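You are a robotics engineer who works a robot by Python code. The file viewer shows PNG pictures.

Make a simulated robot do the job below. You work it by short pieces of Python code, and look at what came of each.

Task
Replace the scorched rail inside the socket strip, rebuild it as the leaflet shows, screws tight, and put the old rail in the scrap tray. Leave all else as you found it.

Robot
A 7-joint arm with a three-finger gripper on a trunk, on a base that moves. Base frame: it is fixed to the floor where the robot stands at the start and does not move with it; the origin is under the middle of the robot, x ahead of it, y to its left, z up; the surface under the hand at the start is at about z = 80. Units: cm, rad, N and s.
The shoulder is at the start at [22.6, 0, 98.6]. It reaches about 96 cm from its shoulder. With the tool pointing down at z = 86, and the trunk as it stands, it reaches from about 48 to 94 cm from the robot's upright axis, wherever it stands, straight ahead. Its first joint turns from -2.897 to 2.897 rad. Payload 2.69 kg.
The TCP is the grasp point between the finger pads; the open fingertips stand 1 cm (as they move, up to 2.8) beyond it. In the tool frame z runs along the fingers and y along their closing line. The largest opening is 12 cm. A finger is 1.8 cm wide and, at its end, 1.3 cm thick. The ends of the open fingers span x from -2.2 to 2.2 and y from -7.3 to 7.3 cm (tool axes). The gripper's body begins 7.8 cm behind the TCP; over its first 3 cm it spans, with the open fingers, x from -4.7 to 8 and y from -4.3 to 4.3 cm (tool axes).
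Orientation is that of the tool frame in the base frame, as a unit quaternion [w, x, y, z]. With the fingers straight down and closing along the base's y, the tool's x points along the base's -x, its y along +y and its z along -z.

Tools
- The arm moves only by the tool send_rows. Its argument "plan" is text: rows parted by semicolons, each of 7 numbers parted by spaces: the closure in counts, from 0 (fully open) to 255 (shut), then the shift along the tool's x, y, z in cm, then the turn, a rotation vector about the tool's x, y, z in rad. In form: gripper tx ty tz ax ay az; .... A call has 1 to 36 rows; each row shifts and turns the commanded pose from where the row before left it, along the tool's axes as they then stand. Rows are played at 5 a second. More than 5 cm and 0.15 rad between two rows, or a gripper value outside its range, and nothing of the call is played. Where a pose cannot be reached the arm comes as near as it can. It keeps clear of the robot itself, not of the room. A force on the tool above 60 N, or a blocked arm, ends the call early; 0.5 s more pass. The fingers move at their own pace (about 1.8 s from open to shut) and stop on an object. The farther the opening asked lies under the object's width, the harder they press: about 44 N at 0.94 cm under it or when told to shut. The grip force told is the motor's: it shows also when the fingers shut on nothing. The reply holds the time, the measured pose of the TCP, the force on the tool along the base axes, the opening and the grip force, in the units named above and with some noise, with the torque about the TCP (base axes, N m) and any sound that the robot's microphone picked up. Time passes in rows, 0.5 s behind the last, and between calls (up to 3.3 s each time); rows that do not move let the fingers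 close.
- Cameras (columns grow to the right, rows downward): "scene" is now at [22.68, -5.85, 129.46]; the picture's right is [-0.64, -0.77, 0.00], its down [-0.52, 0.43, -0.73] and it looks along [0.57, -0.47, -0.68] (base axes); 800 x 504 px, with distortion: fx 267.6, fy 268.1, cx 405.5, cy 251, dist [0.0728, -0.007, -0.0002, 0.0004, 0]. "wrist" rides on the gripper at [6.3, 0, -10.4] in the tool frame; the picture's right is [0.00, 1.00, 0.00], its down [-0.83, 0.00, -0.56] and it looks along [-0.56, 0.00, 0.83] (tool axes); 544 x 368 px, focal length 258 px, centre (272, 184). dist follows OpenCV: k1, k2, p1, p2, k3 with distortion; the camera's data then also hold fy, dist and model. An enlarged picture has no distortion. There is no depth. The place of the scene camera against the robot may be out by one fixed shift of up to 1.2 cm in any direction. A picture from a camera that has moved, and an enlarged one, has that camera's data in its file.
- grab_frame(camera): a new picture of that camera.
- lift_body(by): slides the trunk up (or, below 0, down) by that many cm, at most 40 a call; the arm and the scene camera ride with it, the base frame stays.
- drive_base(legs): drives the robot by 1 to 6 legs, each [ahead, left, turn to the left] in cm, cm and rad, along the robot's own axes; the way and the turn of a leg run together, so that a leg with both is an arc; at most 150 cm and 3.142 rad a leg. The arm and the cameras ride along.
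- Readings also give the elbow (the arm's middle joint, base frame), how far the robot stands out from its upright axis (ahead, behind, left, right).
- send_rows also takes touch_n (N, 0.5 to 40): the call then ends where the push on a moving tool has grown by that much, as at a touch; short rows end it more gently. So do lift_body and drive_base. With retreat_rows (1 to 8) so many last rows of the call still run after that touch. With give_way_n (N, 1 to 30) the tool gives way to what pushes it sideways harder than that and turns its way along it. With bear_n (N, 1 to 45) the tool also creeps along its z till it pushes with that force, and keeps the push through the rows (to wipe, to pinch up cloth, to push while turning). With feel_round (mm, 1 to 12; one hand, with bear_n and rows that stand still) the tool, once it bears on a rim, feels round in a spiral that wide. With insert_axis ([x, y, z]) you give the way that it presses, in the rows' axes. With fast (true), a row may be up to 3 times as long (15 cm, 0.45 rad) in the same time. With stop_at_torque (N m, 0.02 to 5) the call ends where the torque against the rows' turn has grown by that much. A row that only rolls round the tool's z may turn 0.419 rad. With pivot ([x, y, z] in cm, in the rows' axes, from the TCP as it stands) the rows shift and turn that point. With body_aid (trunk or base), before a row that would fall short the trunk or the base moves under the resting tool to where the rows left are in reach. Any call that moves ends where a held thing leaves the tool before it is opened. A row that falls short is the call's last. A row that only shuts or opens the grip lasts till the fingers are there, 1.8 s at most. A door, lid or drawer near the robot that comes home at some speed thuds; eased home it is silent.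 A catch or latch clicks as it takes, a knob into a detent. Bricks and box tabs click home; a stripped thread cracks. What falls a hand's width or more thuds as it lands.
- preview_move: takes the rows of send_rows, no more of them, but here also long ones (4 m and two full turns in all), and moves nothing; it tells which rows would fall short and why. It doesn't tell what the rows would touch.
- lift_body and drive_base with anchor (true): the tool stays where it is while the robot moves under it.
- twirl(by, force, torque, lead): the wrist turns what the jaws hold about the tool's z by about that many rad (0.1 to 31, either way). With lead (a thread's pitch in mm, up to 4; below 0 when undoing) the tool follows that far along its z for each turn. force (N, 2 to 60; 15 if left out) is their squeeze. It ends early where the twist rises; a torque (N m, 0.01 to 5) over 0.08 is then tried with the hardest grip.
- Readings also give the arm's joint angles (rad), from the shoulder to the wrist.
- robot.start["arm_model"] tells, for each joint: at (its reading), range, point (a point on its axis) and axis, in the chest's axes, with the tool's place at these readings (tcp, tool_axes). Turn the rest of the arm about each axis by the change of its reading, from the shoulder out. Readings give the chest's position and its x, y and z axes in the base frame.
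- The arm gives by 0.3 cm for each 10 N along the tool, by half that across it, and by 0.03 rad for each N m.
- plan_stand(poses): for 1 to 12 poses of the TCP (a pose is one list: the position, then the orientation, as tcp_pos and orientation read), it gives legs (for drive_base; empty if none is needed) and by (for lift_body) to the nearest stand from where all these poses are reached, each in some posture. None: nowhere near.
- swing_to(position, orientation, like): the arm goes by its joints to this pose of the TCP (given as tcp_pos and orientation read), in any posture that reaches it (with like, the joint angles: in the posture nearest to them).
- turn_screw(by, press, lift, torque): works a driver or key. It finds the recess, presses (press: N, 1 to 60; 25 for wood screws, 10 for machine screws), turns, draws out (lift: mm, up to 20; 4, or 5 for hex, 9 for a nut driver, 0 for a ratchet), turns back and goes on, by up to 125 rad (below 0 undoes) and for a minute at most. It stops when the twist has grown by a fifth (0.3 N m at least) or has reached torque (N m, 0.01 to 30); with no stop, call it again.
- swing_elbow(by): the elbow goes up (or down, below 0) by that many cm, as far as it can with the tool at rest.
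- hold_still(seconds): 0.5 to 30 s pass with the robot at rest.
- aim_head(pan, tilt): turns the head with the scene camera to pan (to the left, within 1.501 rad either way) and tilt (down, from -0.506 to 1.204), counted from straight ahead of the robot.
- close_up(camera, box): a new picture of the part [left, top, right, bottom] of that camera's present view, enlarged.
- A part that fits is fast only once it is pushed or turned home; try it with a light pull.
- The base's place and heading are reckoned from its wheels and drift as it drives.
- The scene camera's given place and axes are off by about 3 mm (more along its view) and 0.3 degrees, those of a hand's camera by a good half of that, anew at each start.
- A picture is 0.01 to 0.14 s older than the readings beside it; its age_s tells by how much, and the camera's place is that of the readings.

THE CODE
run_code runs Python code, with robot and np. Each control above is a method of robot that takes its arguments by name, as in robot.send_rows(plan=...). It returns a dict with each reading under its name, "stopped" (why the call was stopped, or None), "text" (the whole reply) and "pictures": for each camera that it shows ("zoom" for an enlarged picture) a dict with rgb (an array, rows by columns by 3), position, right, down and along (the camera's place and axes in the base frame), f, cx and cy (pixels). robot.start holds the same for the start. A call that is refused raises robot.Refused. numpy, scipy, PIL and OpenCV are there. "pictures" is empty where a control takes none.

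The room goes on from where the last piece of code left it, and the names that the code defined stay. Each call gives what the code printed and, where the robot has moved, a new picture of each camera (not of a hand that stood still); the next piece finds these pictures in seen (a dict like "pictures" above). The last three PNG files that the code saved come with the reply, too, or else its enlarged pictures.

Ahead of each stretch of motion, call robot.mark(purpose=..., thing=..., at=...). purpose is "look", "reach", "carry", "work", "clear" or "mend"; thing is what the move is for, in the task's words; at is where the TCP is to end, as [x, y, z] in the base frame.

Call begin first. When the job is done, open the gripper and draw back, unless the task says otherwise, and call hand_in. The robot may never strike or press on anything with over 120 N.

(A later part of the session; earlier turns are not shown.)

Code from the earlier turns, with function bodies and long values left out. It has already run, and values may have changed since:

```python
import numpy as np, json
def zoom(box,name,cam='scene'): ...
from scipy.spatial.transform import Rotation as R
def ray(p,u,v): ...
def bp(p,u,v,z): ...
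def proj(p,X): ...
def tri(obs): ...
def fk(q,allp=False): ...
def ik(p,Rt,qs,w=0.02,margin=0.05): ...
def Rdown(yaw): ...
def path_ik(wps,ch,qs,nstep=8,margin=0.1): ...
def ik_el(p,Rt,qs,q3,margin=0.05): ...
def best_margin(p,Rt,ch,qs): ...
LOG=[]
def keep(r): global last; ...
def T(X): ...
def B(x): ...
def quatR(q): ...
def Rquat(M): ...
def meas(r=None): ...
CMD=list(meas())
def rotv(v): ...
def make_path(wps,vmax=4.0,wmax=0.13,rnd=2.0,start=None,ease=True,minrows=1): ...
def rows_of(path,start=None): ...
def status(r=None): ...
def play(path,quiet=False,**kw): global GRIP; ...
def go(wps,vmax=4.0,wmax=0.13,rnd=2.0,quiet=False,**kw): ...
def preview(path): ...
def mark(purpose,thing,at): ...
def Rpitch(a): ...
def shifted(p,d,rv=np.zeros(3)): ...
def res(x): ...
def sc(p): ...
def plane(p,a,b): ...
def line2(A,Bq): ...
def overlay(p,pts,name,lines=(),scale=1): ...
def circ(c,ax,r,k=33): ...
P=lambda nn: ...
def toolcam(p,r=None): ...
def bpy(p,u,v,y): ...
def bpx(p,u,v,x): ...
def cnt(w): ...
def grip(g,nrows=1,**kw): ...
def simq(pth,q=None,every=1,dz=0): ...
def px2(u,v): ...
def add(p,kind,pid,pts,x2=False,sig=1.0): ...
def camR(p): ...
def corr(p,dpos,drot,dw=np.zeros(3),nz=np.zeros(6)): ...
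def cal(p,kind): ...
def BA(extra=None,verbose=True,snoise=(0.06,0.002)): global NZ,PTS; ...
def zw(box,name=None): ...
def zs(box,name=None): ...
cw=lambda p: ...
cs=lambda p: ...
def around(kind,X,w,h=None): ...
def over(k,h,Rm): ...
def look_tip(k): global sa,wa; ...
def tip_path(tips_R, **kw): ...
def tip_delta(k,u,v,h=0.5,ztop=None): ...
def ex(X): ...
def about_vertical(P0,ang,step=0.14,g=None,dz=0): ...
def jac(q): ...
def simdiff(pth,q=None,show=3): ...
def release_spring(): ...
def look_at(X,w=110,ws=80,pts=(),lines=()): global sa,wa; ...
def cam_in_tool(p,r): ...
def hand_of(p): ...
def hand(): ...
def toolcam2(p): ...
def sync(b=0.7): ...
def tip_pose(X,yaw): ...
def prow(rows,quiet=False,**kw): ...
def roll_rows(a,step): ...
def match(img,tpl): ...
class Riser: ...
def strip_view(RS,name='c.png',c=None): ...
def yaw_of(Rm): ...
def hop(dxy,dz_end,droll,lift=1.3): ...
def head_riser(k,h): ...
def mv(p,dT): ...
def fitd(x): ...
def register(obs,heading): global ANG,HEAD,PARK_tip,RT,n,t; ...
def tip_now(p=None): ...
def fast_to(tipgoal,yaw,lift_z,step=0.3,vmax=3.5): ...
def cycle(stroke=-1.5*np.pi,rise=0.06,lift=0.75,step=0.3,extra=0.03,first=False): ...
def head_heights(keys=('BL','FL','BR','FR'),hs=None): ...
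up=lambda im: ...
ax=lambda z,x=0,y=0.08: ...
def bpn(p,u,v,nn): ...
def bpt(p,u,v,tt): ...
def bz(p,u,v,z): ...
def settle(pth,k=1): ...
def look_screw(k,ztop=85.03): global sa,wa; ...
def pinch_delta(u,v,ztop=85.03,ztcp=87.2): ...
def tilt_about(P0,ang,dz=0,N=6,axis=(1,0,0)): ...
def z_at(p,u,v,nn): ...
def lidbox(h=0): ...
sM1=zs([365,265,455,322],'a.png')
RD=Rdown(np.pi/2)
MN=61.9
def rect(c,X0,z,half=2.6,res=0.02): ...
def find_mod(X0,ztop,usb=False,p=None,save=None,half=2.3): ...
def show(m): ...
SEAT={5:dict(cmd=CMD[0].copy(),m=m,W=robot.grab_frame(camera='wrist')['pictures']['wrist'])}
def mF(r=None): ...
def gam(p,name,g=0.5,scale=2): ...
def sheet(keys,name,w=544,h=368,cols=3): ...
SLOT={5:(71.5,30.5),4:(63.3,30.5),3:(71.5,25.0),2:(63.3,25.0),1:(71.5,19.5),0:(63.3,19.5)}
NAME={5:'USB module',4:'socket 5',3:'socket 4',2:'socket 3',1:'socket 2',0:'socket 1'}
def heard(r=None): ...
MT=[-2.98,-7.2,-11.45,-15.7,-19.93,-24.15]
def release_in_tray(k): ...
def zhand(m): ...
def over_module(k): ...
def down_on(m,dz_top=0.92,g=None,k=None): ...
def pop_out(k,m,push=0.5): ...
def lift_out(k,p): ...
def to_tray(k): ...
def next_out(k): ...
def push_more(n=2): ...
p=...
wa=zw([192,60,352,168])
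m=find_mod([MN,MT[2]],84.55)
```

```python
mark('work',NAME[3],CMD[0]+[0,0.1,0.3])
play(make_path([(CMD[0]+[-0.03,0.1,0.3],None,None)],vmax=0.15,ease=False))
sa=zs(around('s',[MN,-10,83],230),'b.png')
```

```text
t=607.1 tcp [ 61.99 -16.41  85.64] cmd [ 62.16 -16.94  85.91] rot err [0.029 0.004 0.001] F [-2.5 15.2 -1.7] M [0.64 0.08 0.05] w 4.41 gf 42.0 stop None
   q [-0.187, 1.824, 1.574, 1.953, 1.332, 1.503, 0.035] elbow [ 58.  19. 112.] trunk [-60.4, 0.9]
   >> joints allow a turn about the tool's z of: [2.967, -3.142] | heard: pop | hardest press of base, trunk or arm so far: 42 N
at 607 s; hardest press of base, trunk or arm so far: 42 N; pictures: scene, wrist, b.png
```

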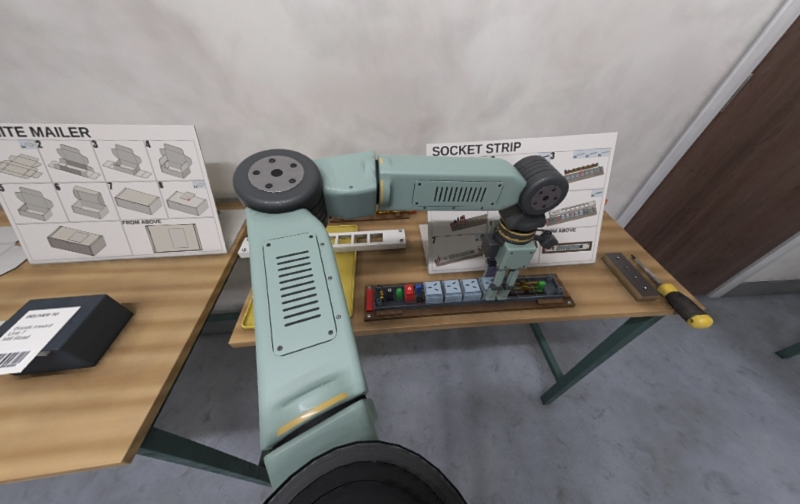

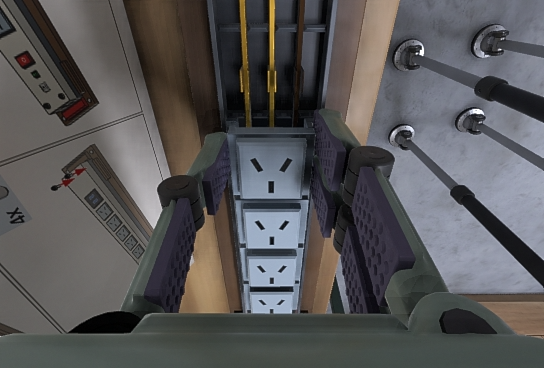

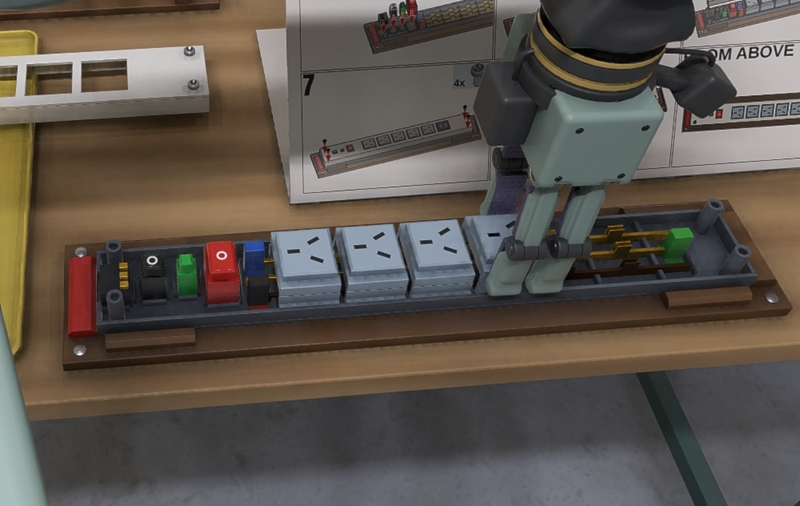

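```python
def lift_out(k,p):
    mark('carry',NAME[k],[SLOT[k][0],SLOT[k][1],84.5])
    play(make_path([(np.r_[p[0],p[1]-0.08,CMD[0][2]+0.03],None,None),(p+[0,-0.05,1.3],None,None)],vmax=0.4,rnd=0,ease=False),quiet=True)
    F=T(last['wrist_force']);print('  lifted: F',F.round(1),'M',T(last['torque']).round(2),heard(),last['stopped']);return F[2]>-1.8
def pop_out(k,m,push=0.55,up=0.2):
    d=m['R']@(m['loc']-np.array([m['loc'][0],0.06,0]));d[2]=m['X'][2]+0.92-zhand(m)
    p=CMD[0]+d;Rm=CMD[1].copy()
    play([(p,Rm,cnt(4.8)),(p,Rm,255)],quiet=True)
    mm=find_mod(m['X'][:2],84.55,k==5);show(mm);print('  w',last['gripper_width'],'gf',last['grip_force'],'F',T(last['wrist_force']).round(1),heard())
    SEAT[k]=dict(cmd=CMD[0].copy(),m=mm,W=robot.grab_frame(camera='wrist')['pictures']['wrist'])
    mark('work',NAME[k],p+[0,-push,up])
    play([(p+[0,-0.5*push,0],Rm,255),(p+[0,-0.9*push,0.4*up],Rm,255),(p+[0,-push,up],Rm,255)],quiet=True)
    print('  pushed: F',T(last['wrist_force']).round(1),'M',T(last['torque']).round(2),heard())
    if not heard():
        play([(CMD[0]+[0,-0.17,0.1],Rm,255)],quiet=True)
        print('  more: F',T(last['wrist_force']).round(1),'M',T(last['torque']).round(2),heard())
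    return p,bool(heard())
assert lift_out(3,SEAT[3]['cmd'])
next_out(2)
sa=zs(around('s',[MN,-10,83],230),'b.png')
```

```text
lifted: F [ 0.   0.7 -0.6] M [0.01 0.01 0.02] [] None
above tray [71.32 24.63 85.31]
  set down at [71.29 24.51 84.63] stopped in row 5: th [-1.1  0.1 -0.1] []
  module [ 61.89 -11.63  84.55] ang -0.005 scale 1.002 in tool [-0.24 -0.11  3.78] dyaw -0.006 hand [ 61.8  -11.88  88.33]
  module [ 61.82 -11.46  84.55] ang -0.003 scale 1.003 in tool [-0.35  0.21  0.79] dyaw 0.004 hand [ 62.03 -11.81  85.34]
  z above top 0.76 None
  module [ 61.79 -11.56  84.55] ang -0.005 scale 1.010 in tool [-0.39  0.06  1.  ] dyaw 0.002 hand [ 61.85 -11.95  85.55]
  w 4.41 gf 42.6 F [ 0.2  0.4 -0.9] []
  pushed: F [-0.2  8.6 -0.9] M [0.4  0.   0.01] ['heard: pop']
  lifted: F [ 0.4  0.2 -1.5] M [ 0.04  0.01 -0.01] [] None
at 622 s; hardest press of base, trunk or arm so far: 42 N; pictures: scene, wrist, b.png
```

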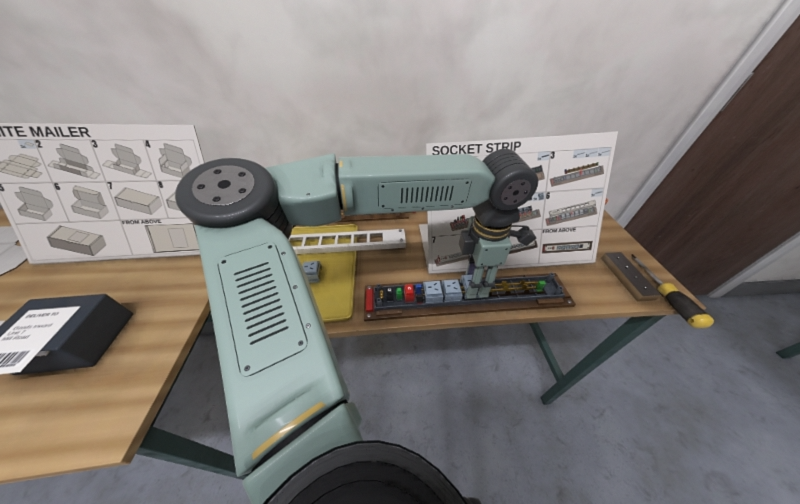

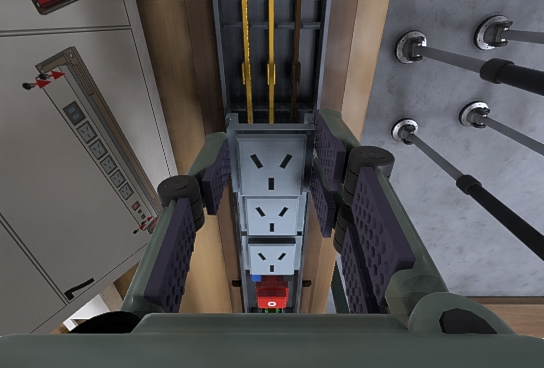

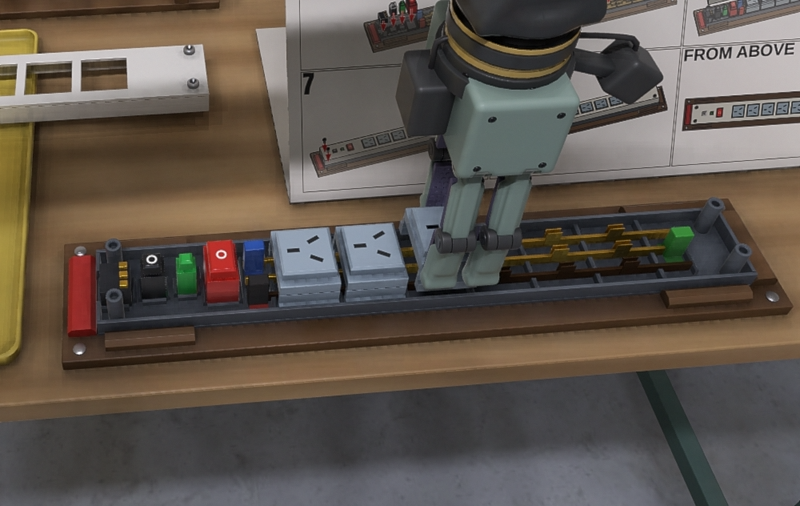

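```python
next_out(1)
sa=zs(around('s',[MN,-10,83],230),'b.png')
```

```text
above tray [63.36 24.77 85.27]
  set down at [63.31 24.61 84.66] stopped in row 5: th [ 0.6 -0.5  1.4] []
  module [61.8  -7.3  84.55] ang -0.004 scale 1.002 in tool [-0.41  0.15  3.68] dyaw -0.010 hand [61.96 -7.71 88.23]
  module [61.89 -7.41 84.55] ang -0.005 scale 1.005 in tool [-0.29  0.12  0.93] dyaw -0.001 hand [62.01 -7.7  85.48]
  z above top 0.88 None
  module [61.77 -7.33 84.55] ang -0.003 scale 1.001 in tool [-0.27  0.06  0.99] dyaw 0.000 hand [61.83 -7.6  85.54]
  w 4.4 gf 39.1 F [-0.3 -0.6  0.1] []
  pushed: F [-1.8 12.8 -0.5] M [-0.09 -0.05 -0.08] []
  more: F [-1.1 19.1 -0.2] M [ 0.12 -0.   -0.15] []
Traceback (most recent call last):
  File "code145", line 2, in <module>
    next_out(1)
    ~~~~~~~~^^^
  File "code140", line 16, in next_out
    assert ok
           ^^
AssertionError
at 634 s; hardest press of base, trunk or arm so far: 42 N; pictures: scene, wrist, 723_zoom.png, 726_zoom.png, 729_zoom.png
```

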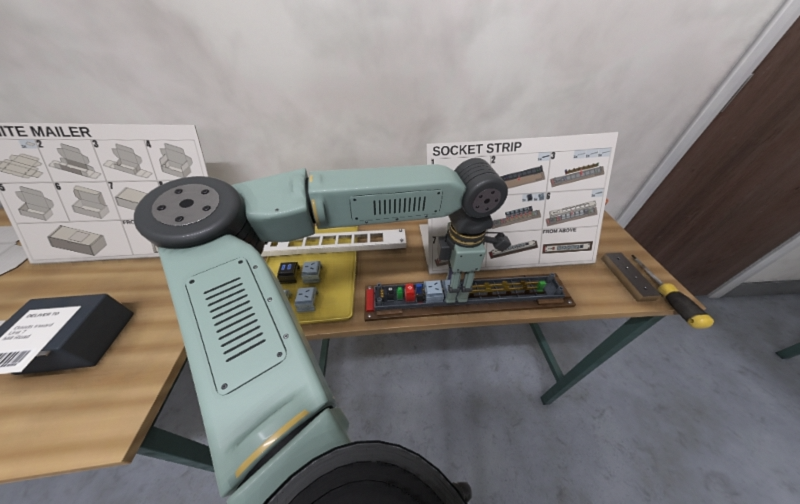

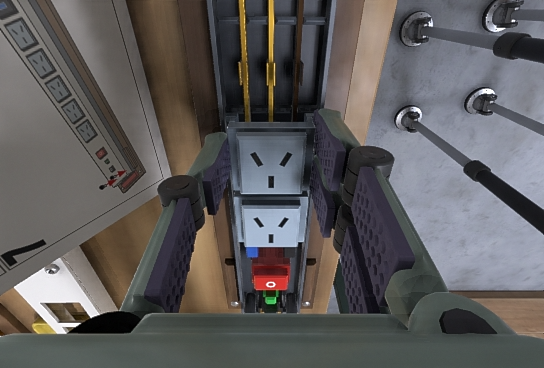

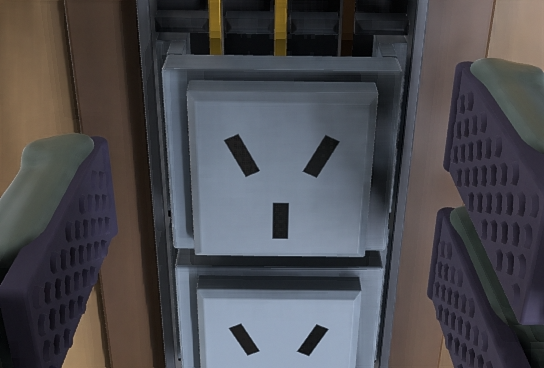

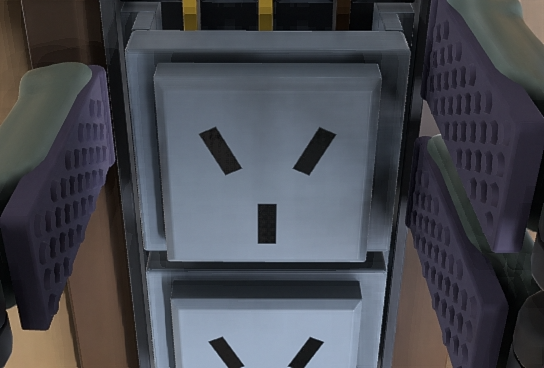

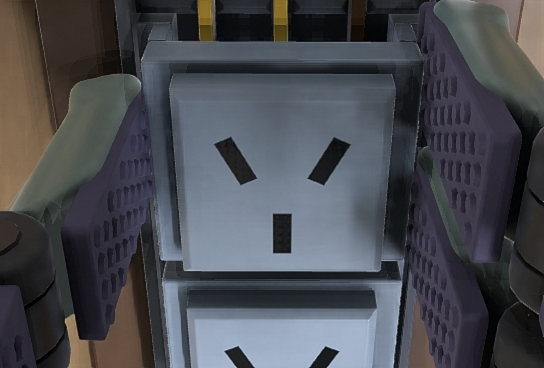

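```python
sa=zs([365,265,455,322],'a.png');sb=zs([495,258,585,315],'b.png')
status()
print(bz(cs(sM1),116,177,83.9),bz(cs(sM1),118,304,83.9))
```

```text
t=634.1 tcp [62.1  -7.76 85.89] cmd [61.83 -8.3  85.91] rot err [0.012 0.004 0.007] F [-1.1 19.1 -0.2] M [ 0.12 -0.   -0.15] w 4.4 gf 41.1 stop None
   q [-0.447, 1.777, 1.506, 2.105, 1.36, 1.534, 0.129] elbow [ 54.  27. 110.] trunk [-60.5, 0.8]
   >> joints allow a turn about the tool's z of: [2.793, -3.142] | hardest press of base, trunk or arm so far: 42 N
[63.875  8.947 83.9  ] [60.077  8.963 83.9  ]
at 634 s; hardest press of base, trunk or arm so far: 42 N; pictures: a.png, b.png
```

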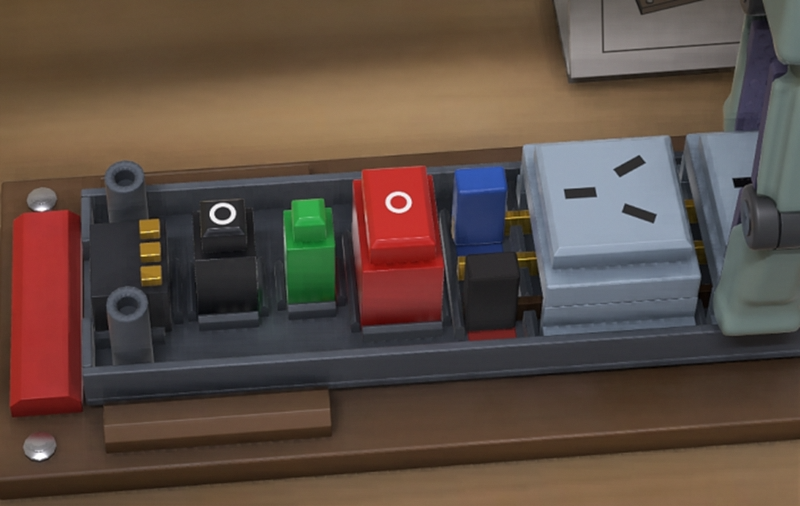

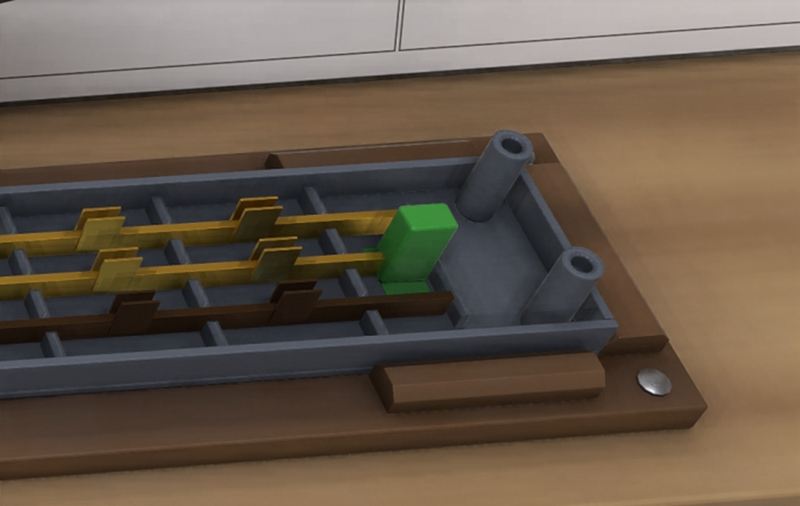

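```python
def rock_rows(p,Rm,tilt,yaw,dz,dt=0,N=4,frm=None):
    Pc=p+[0,0.3,-2.05];M=rotv([0,0,yaw])@rotv([tilt,0,0])
    return make_path([(Pc+M@(p-Pc)+[0,dt,dz],M@Rm,255)],vmax=0.3,wmax=0.02,ease=False,minrows=N)
p=SEAT[1]['cmd'];Rm=CMD[1].copy()
mark('work',NAME[1],p+[0,-0.2,0.1])
play(rock_rows(p,Rm,0.06,0.015,0.12,-0.1))
```

```text
t=635.2 tcp [62.12 -7.78 85.56] cmd [61.84 -7.81 85.71] rot err [-0.01   0.002 -0.002] F [1.4 6.3 1.8] M [-0.35  0.08 -0.33] w 4.4 gf 41.2 stop None
   q [-0.426, 1.792, 1.522, 2.096, 1.358, 1.55, 0.113] elbow [ 54.  26. 111.] trunk [-60.5, 0.8]
   >> joints allow a turn about the tool's z of: [2.793, -3.142] | hardest press of base, trunk or arm so far: 42 N
at 635 s; hardest press of base, trunk or arm so far: 42 N; pictures: scene, wrist
```

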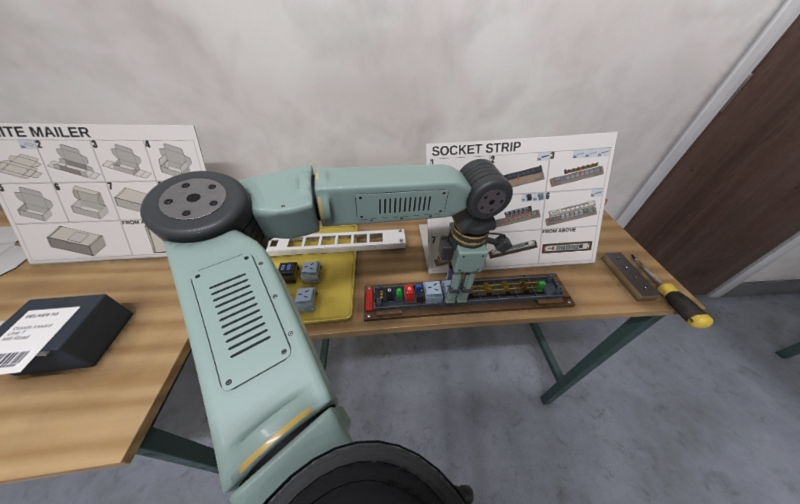

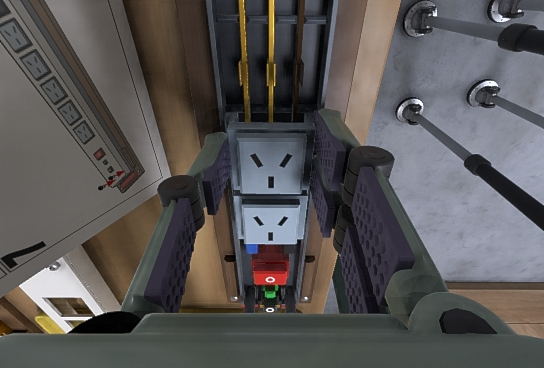

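```python
p0=CMD[0].copy();Rm=rotv([0,0,-0.008])@CMD[1]
mark('work',NAME[1],p0+[-0.35,0,0.4])
play([(p0+[-0.2,0.04,0],Rm,255),(p0+[-0.38,0.06,0.05],Rm,255),(p0+[-0.38,0.06,0.2],Rm,255),(p0+[-0.38,0.06,0.38],Rm,255)])
sa=zs(around('s',[MN,-10,83],230),'b.png')
```

```text
t=636.3 tcp [61.98 -7.78 85.8 ] cmd [61.46 -7.75 86.09] rot err [-0.006 -0.017  0.005] F [ 9.5  0.5 -4.7] M [-0.19 -0.4  -0.1 ] w 4.4 gf 41.6 stop None
   q [-0.426, 1.801, 1.518, 2.11, 1.367, 1.55, 0.099] elbow [ 55.  26. 111.] trunk [-60.5, 0.8]
   >> joints allow a turn about the tool's z of: [2.793, -3.142] | hardest press of base, trunk or arm so far: 42 N
at 636 s; hardest press of base, trunk or arm so far: 42 N; pictures: scene, wrist, b.png
```

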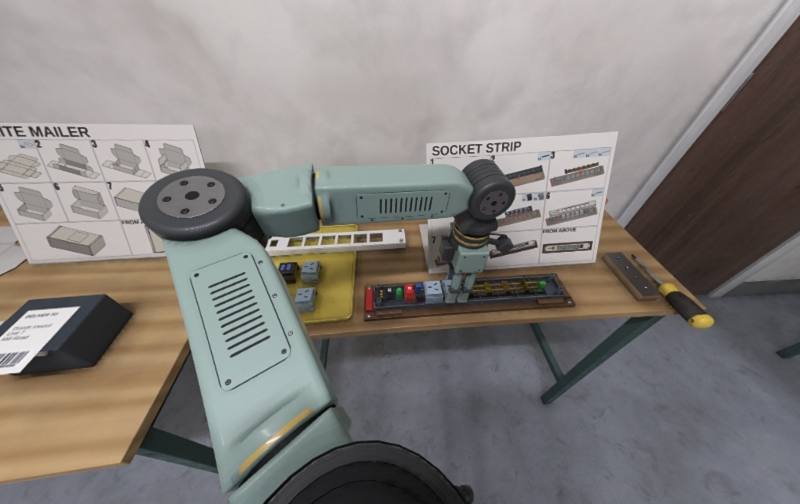

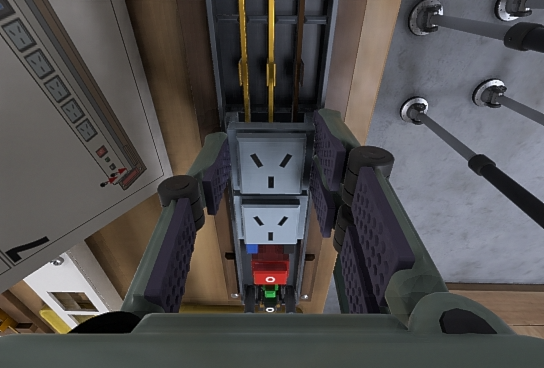

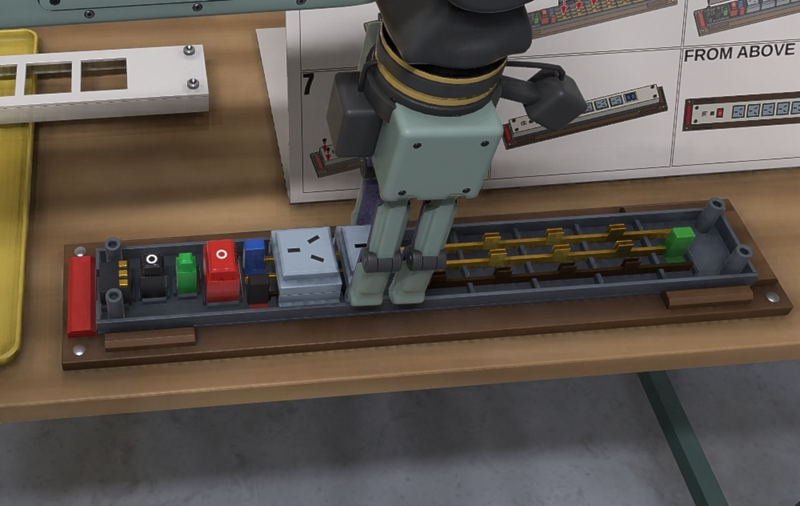

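```python
Rm=rotv([0,0,-0.007])@CMD[1]
q=np.array([61.86,-7.75,85.75])
mark('work',NAME[1],q+[0,-1.05,0])
play([(q+[-0.1,-0.1,0.05],Rm,255),(q+[0,-0.45,0],Rm,255),(q+[0,-0.8,0],Rm,255),(q+[0,-1.05,0.03],Rm,255)])
sa=zs(around('s',[MN,-10,83],230),'b.png')
```

```text
t=637.3 tcp [62.03 -7.81 85.72] cmd [61.86 -8.8  85.78] rot err [0.019 0.002 0.008] F [ 0.6 25.2  2.4] M [0.25 0.   0.  ] w 4.4 gf 41.7 stop None
   q [-0.396, 1.805, 1.534, 2.082, 1.356, 1.569, 0.103] elbow [ 55.  26. 111.] trunk [-60.5, 0.8]
   >> joints allow a turn about the tool's z of: [2.793, -3.142] | hardest press of base, trunk or arm so far: 42 N
at 637 s; hardest press of base, trunk or arm so far: 42 N; pictures: scene, wrist, b.png
```

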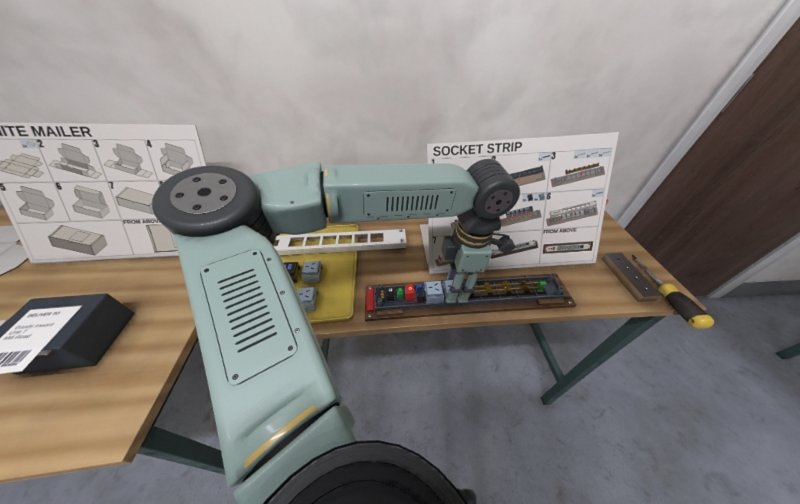

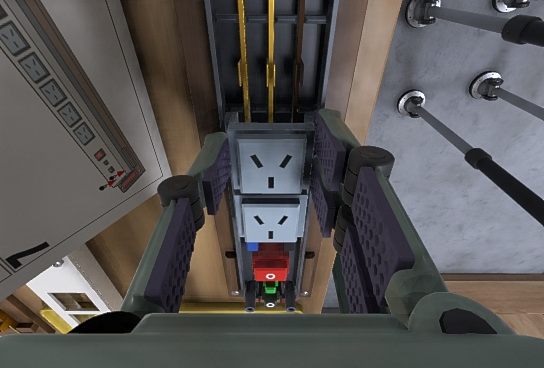

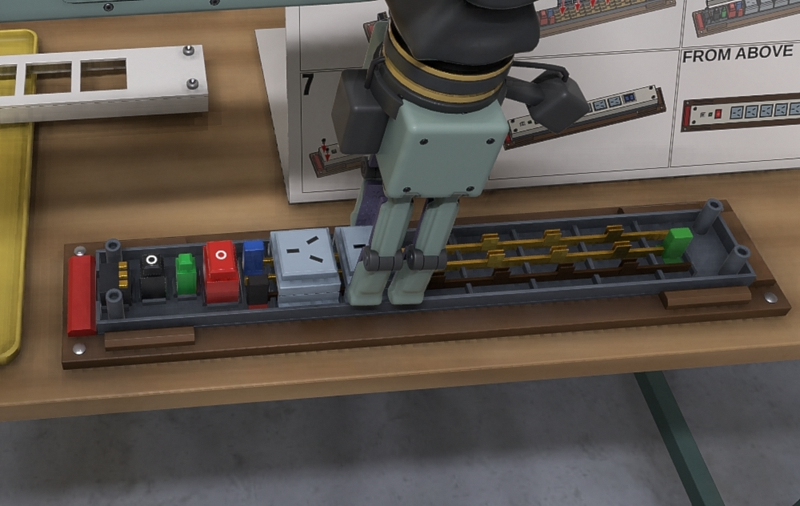

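```python
mark('work',NAME[1],CMD[0]+[0,0.1,0.35])
play(make_path([(CMD[0]+[0,0.08,0.35],None,None)],vmax=0.17,ease=False))
sa=zs(around('s',[MN,-10,83],230),'b.png')
```

```text
t=638.3 tcp [62.01 -7.91 85.82] cmd [61.86 -8.72 86.13] rot err [0.03  0.001 0.008] F [-2.  20.8 -2.1] M [ 0.64 -0.06  0.05] w 4.4 gf 41.5 stop None
   q [-0.391, 1.812, 1.534, 2.077, 1.349, 1.58, 0.103] elbow [ 55.  26. 111.] trunk [-60.5, 0.8]
   >> joints allow a turn about the tool's z of: [2.793, -3.142] | hardest press of base, trunk or arm so far: 42 N
at 638 s; hardest press of base, trunk or arm so far: 42 N; pictures: scene, wrist, b.png
```

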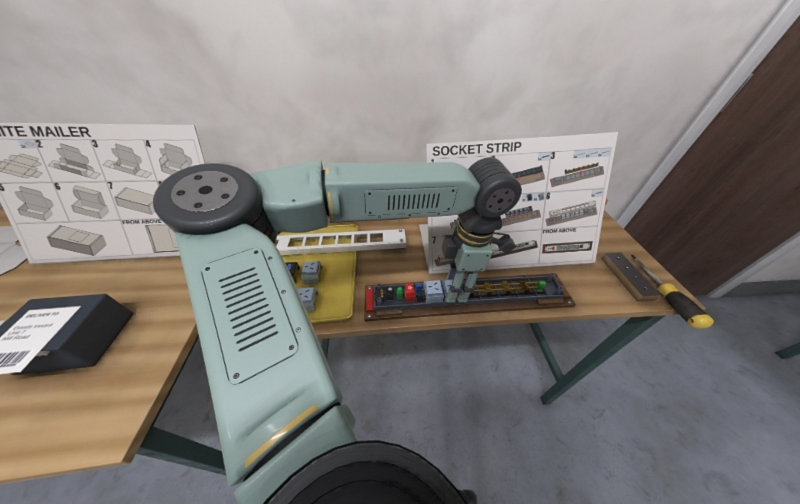

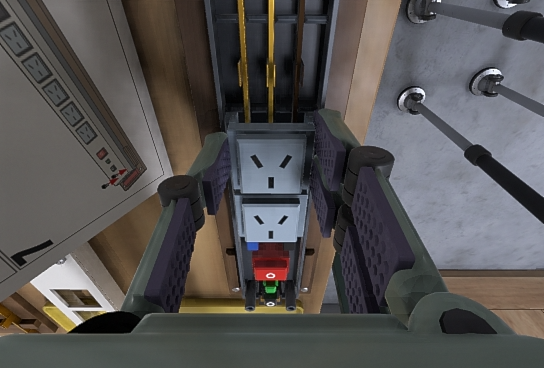

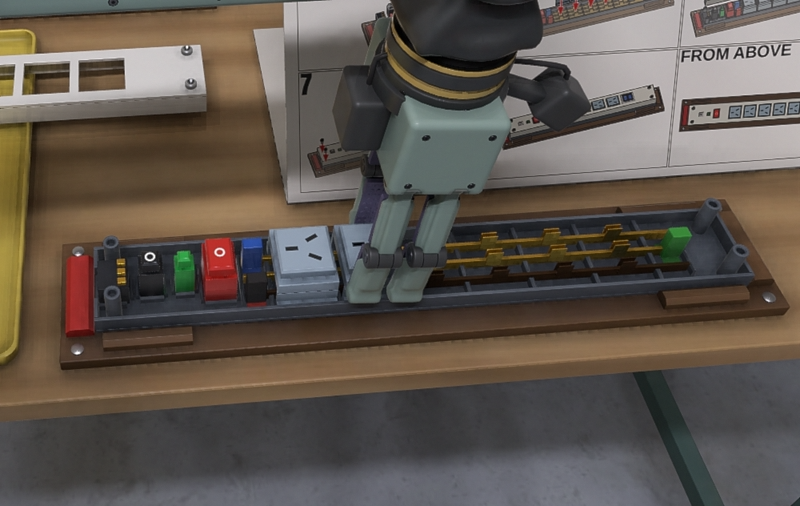

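```python
p=zw([192,120,352,250])
m=find_mod([MN,MT[1]],84.7,p=p);show(m);m0=find_mod([MN,MT[0]],84.75,p=p);show(m0);print(m0['X']-m['X'])
sa=zs(around('s',[MN-2,-7.5,83],60),'b.png');wa=zw([192,70,352,178]);gam(wa,'a.png',0.6)
sb=zs([365,265,455,322],'c.png')
```

```text
module [61.86 -7.25 84.7 ] ang -0.004 scale 1.015 in tool [-0.49  0.06  1.21] dyaw -0.003 hand [61.92 -7.85 85.86]
  module [61.88 -2.99 84.75] ang -0.004 scale 1.013 in tool [-4.74  0.05  1.54] dyaw -0.003 hand [61.92 -7.85 85.86]
[0.015 4.257 0.05 ]
at 638 s; hardest press of base, trunk or arm so far: 42 N; pictures: b.png, a.png, c.png
```

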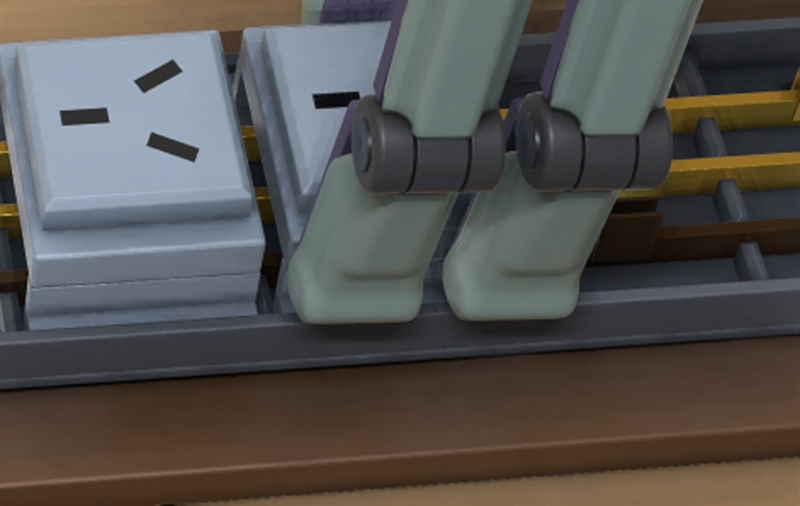

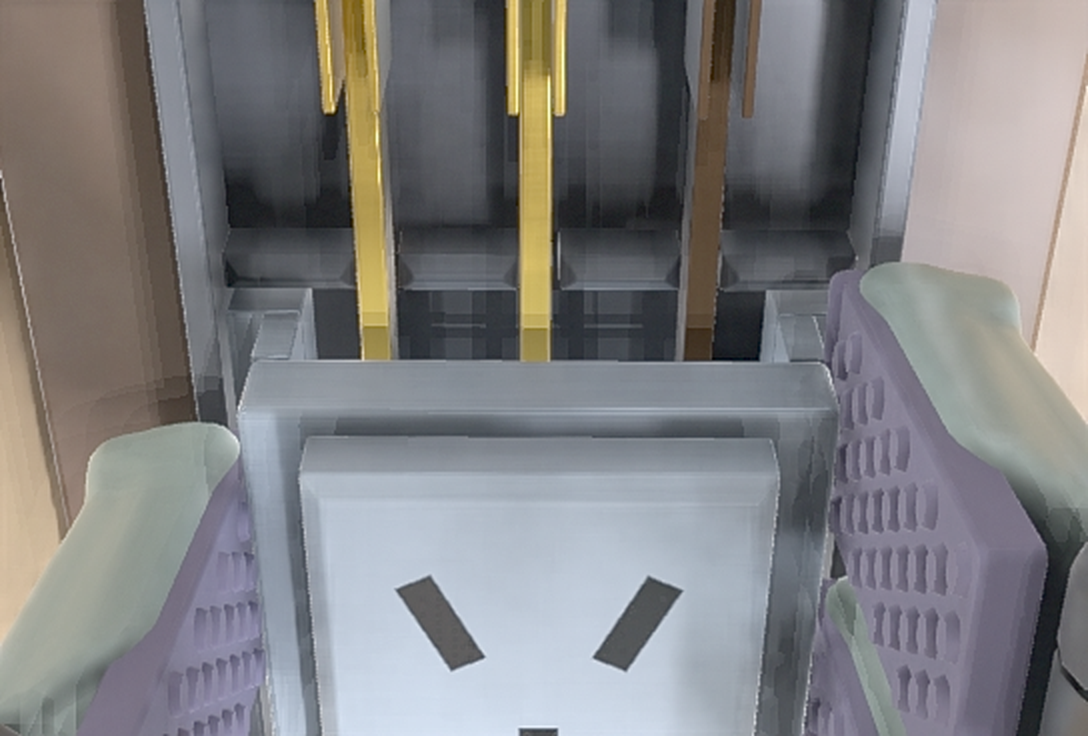

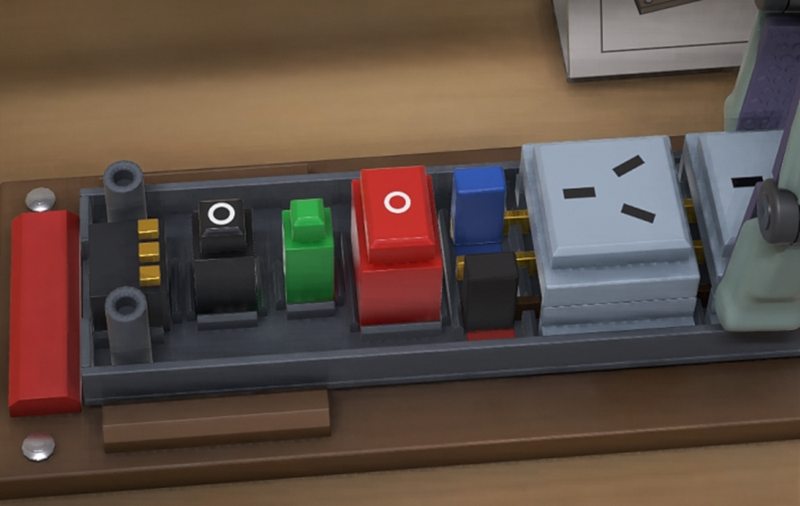

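```python
R1=rotv([0.06,0,0])@RD;R2=rotv([-0.02,0,0])@RD
q1=np.array([61.62,-7.8,85.82]);q2=np.array([61.48,-7.6,85.87]);q3=np.array([61.48,-7.56,86.1])
mark('work',NAME[1],q3)
pth=make_path([(q1,R1,255),(q2,R2,255),(q3,rotv([-0.04,0,0])@RD,255)],vmax=0.45,wmax=0.022,rnd=0,ease=False);print(len(pth))
play(pth)
sa=zs(around('s',[MN,-10,83],230),'b.png')
```

```text
7
t=640.1 tcp [61.95 -7.49 85.77] cmd [61.48 -7.56 86.1 ] rot err [ 0.016 -0.018  0.   ] F [10.   0.2 -3.5] M [ 0.48 -0.43 -0.12] w 4.4 gf 41.2 stop None
   q [-0.485, 1.772, 1.492, 2.14, 1.377, 1.501, 0.122] elbow [ 54.  28. 110.] trunk [-60.5, 0.8]
   >> joints allow a turn about the tool's z of: [2.793, -3.142] | hardest press of base, trunk or arm so far: 42 N
at 640 s; hardest press of base, trunk or arm so far: 42 N; pictures: scene, wrist, b.png
```

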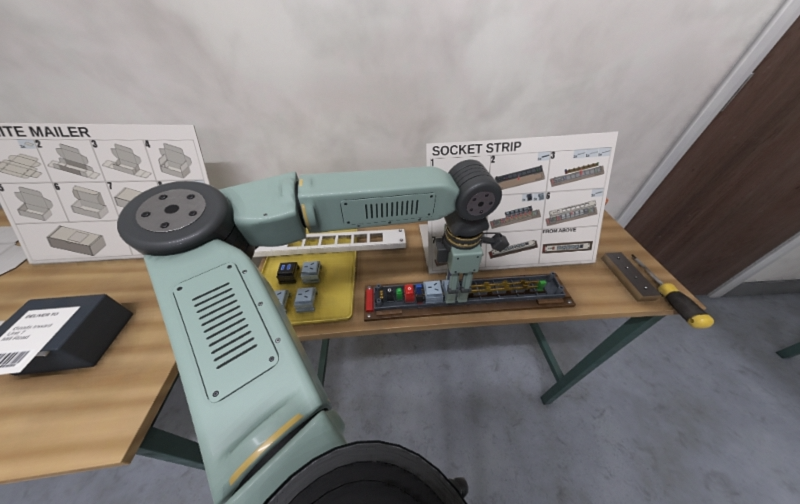

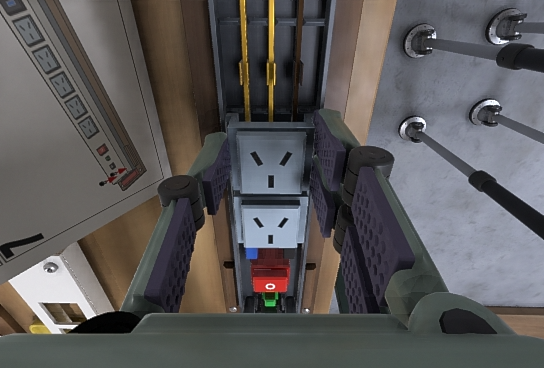

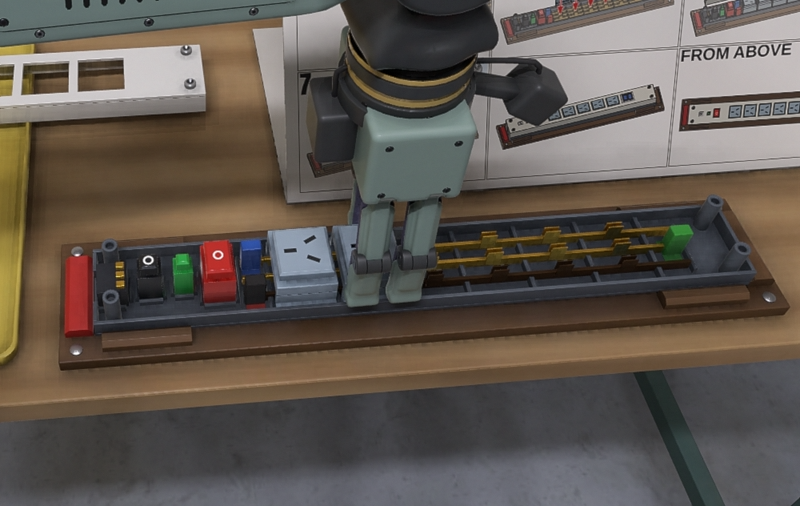

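```python
mark('work',NAME[1],[61.85,-7.75,85.15])
qn=np.array([61.83,-7.62,85.8])
play([(0.5*(CMD[0]+qn),rotv([-0.025,0,0])@RD,255),(qn,rotv([-0.01,0,0])@RD,255),(qn,RD,cnt(4.9)),(qn,RD,cnt(4.9))],quiet=True)
print(last['gripper_width'],T(last['wrist_force']).round(1))
q=np.array([61.83,-7.75,85.15])
play(make_path([(q,RD,cnt(4.9))],vmax=0.3,ease=False))
m=find_mod([MN,MT[1]],84.55);show(m);print(zhand(m))
```

```text
4.86 [ 0.2  0.2 -0.2]
t=641.8 tcp [62.07 -7.86 85.18] cmd [61.83 -7.75 85.15] rot err [-0.001 -0.002 -0.   ] F [-0.4  0.9  3.7] M [ 0.01  0.05 -0.01] w 4.86 gf 0.2 stop None
   q [-0.456, 1.77, 1.518, 2.114, 1.375, 1.511, 0.124] elbow [ 54.  28. 110.] trunk [-60.5, 0.8]
   >> joints allow a turn about the tool's z of: [2.793, -3.142] | hardest press of base, trunk or arm so far: 42 N
  module [61.83 -7.59 84.55] ang -0.003 scale 0.994 in tool [-0.44  0.12  0.48] dyaw -0.004 hand [61.95 -8.03 85.03]
85.09725102983293
at 642 s; hardest press of base, trunk or arm so far: 42 N; pictures: scene, wrist, 762_zoom.png
```

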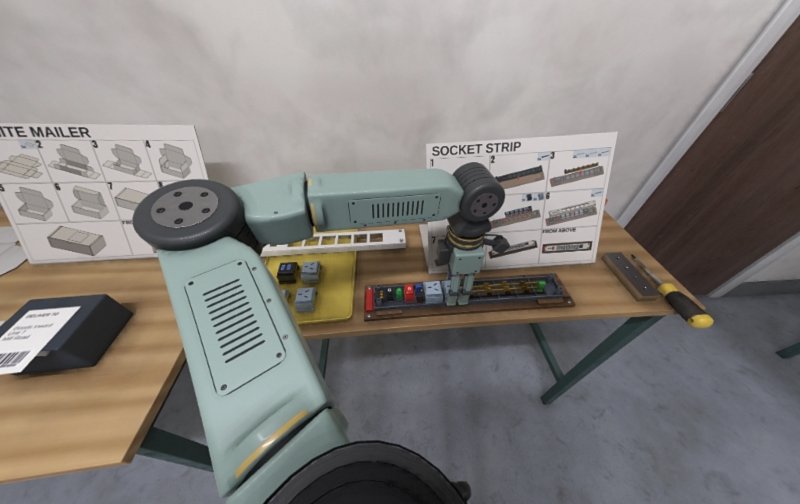

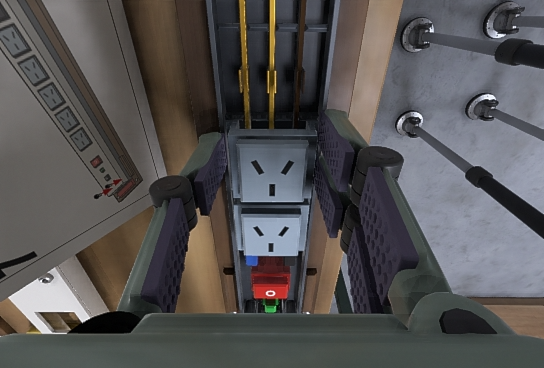

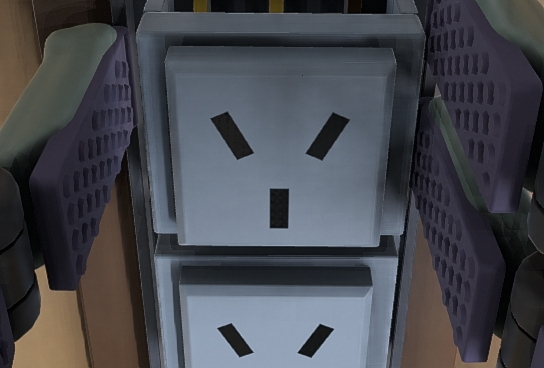

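```python
def pry_rows(p,Rm,ang=0.07,N=4):
    Pf=p+[0,-2.1,-2.5];out=[]
    for f in np.linspace(0,1,N+1)[1:]:
        M=rotv([ang*f,0,0]);out.append((Pf+M@(p-Pf),M@Rm,255))
    return out
p=CMD[0]+[-0.04,0,0]
play([(p,RD,255)]*2)
mm=find_mod([MN,MT[1]],84.55);show(mm)
play(pry_rows(p,RD))
```

```text
t=642.9 tcp [62.08 -7.81 85.22] cmd [61.79 -7.75 85.15] rot err [0.    0.    0.002] F [2.5 0.  5.1] M [0.03 0.07 0.04] w 4.39 gf 42.5 stop None
   q [-0.456, 1.77, 1.518, 2.114, 1.374, 1.513, 0.124] elbow [ 54.  28. 110.] trunk [-60.5, 0.8]
   >> joints allow a turn about the tool's z of: [2.793, -3.142] | heard: snap | hardest press of base, trunk or arm so far: 42 N
  module [61.89 -7.54 84.55] ang -0.005 scale 0.997 in tool [-0.45  0.06  0.52] dyaw -0.007 hand [61.95 -7.99 85.07]
t=644.1 tcp [62.06 -8.07 85.28] cmd [61.79 -7.93 85.29] rot err [-0.001 -0.001  0.001] F [-0.3  1.   2.6] M [ 0.    0.07 -0.02] w 4.39 gf 42.3 stop None
   q [-0.401, 1.801, 1.539, 2.087, 1.363, 1.555, 0.101] elbow [ 55.  26. 111.] trunk [-60.5, 0.8]
   >> joints allow a turn about the tool's z of: [2.793, -3.142] | heard: pop | hardest press of base, trunk or arm so far: 42 N
at 644 s; hardest press of base, trunk or arm so far: 42 N; pictures: scene, wrist, 766_zoom.png
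```

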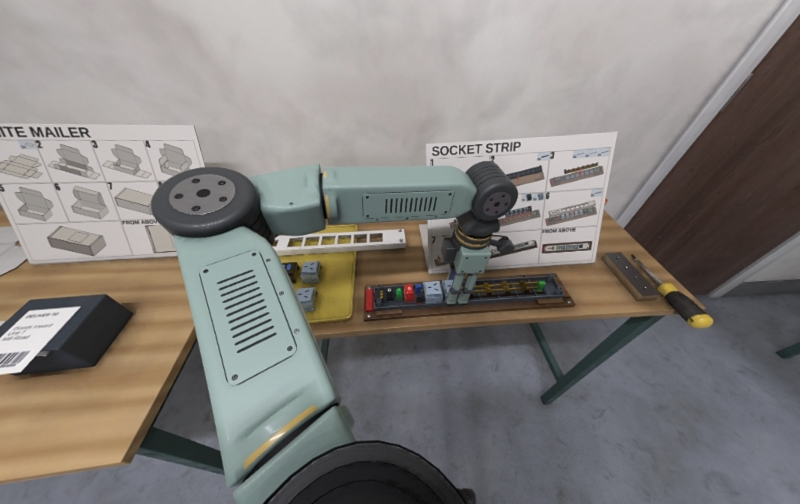

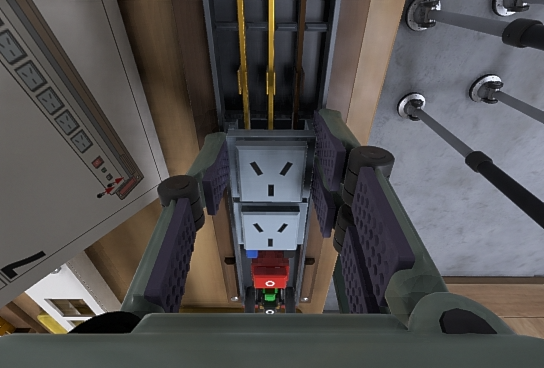

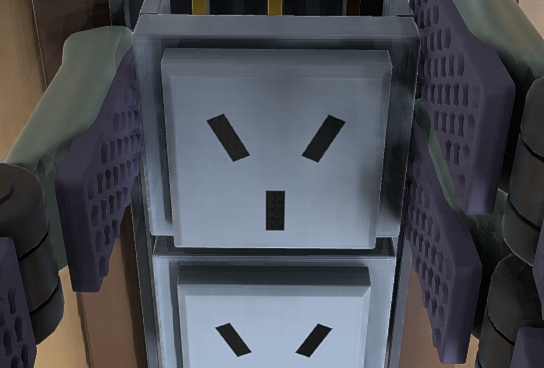

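```python
def lift_out2(k,p):
    mark('carry',NAME[k],[SLOT[k][0],SLOT[k][1],84.2])
    play(make_path([(p+[0.02,-0.05,0.45],rotv([0.02,0,0])@RD,None),(p+[0.02,-0.05,1.5],RD,None)],vmax=0.4,wmax=0.03,rnd=0,ease=False),quiet=True)
    F=T(last['wrist_force']);print('  lifted: F',F.round(1),'M',T(last['torque']).round(2),heard(),last['stopped']);return F[2]>-1.8
ok=lift_out2(1,p)
m=find_mod([MN,MT[1]],hand()[0][2]-0.55);show(m);m0=find_mod([MN,MT[0]],84.55);show(m0)
sa=zs(around('s',[MN,-10,83],230),'b.png');sb=zs([365,265,455,322],'a.png');sc=zs([495,258,585,315],'c.png')
```

```text
lifted: F [ 0.1  0.3 -0.5] M [-0.01  0.01  0.01] [] None
  module [61.78 -7.32 85.93] ang -0.001 scale 0.983 in tool [-0.54  0.06  0.55] dyaw -0.004 hand [61.84 -7.85 86.48]
  module [61.86 -3.06 84.55] ang -0.003 scale 1.004 in tool [-4.79 -0.03  1.94] dyaw -0.007 hand [61.84 -7.85 86.48]
at 645 s; hardest press of base, trunk or arm so far: 42 N; pictures: scene, wrist, b.png, a.png, c.png
```

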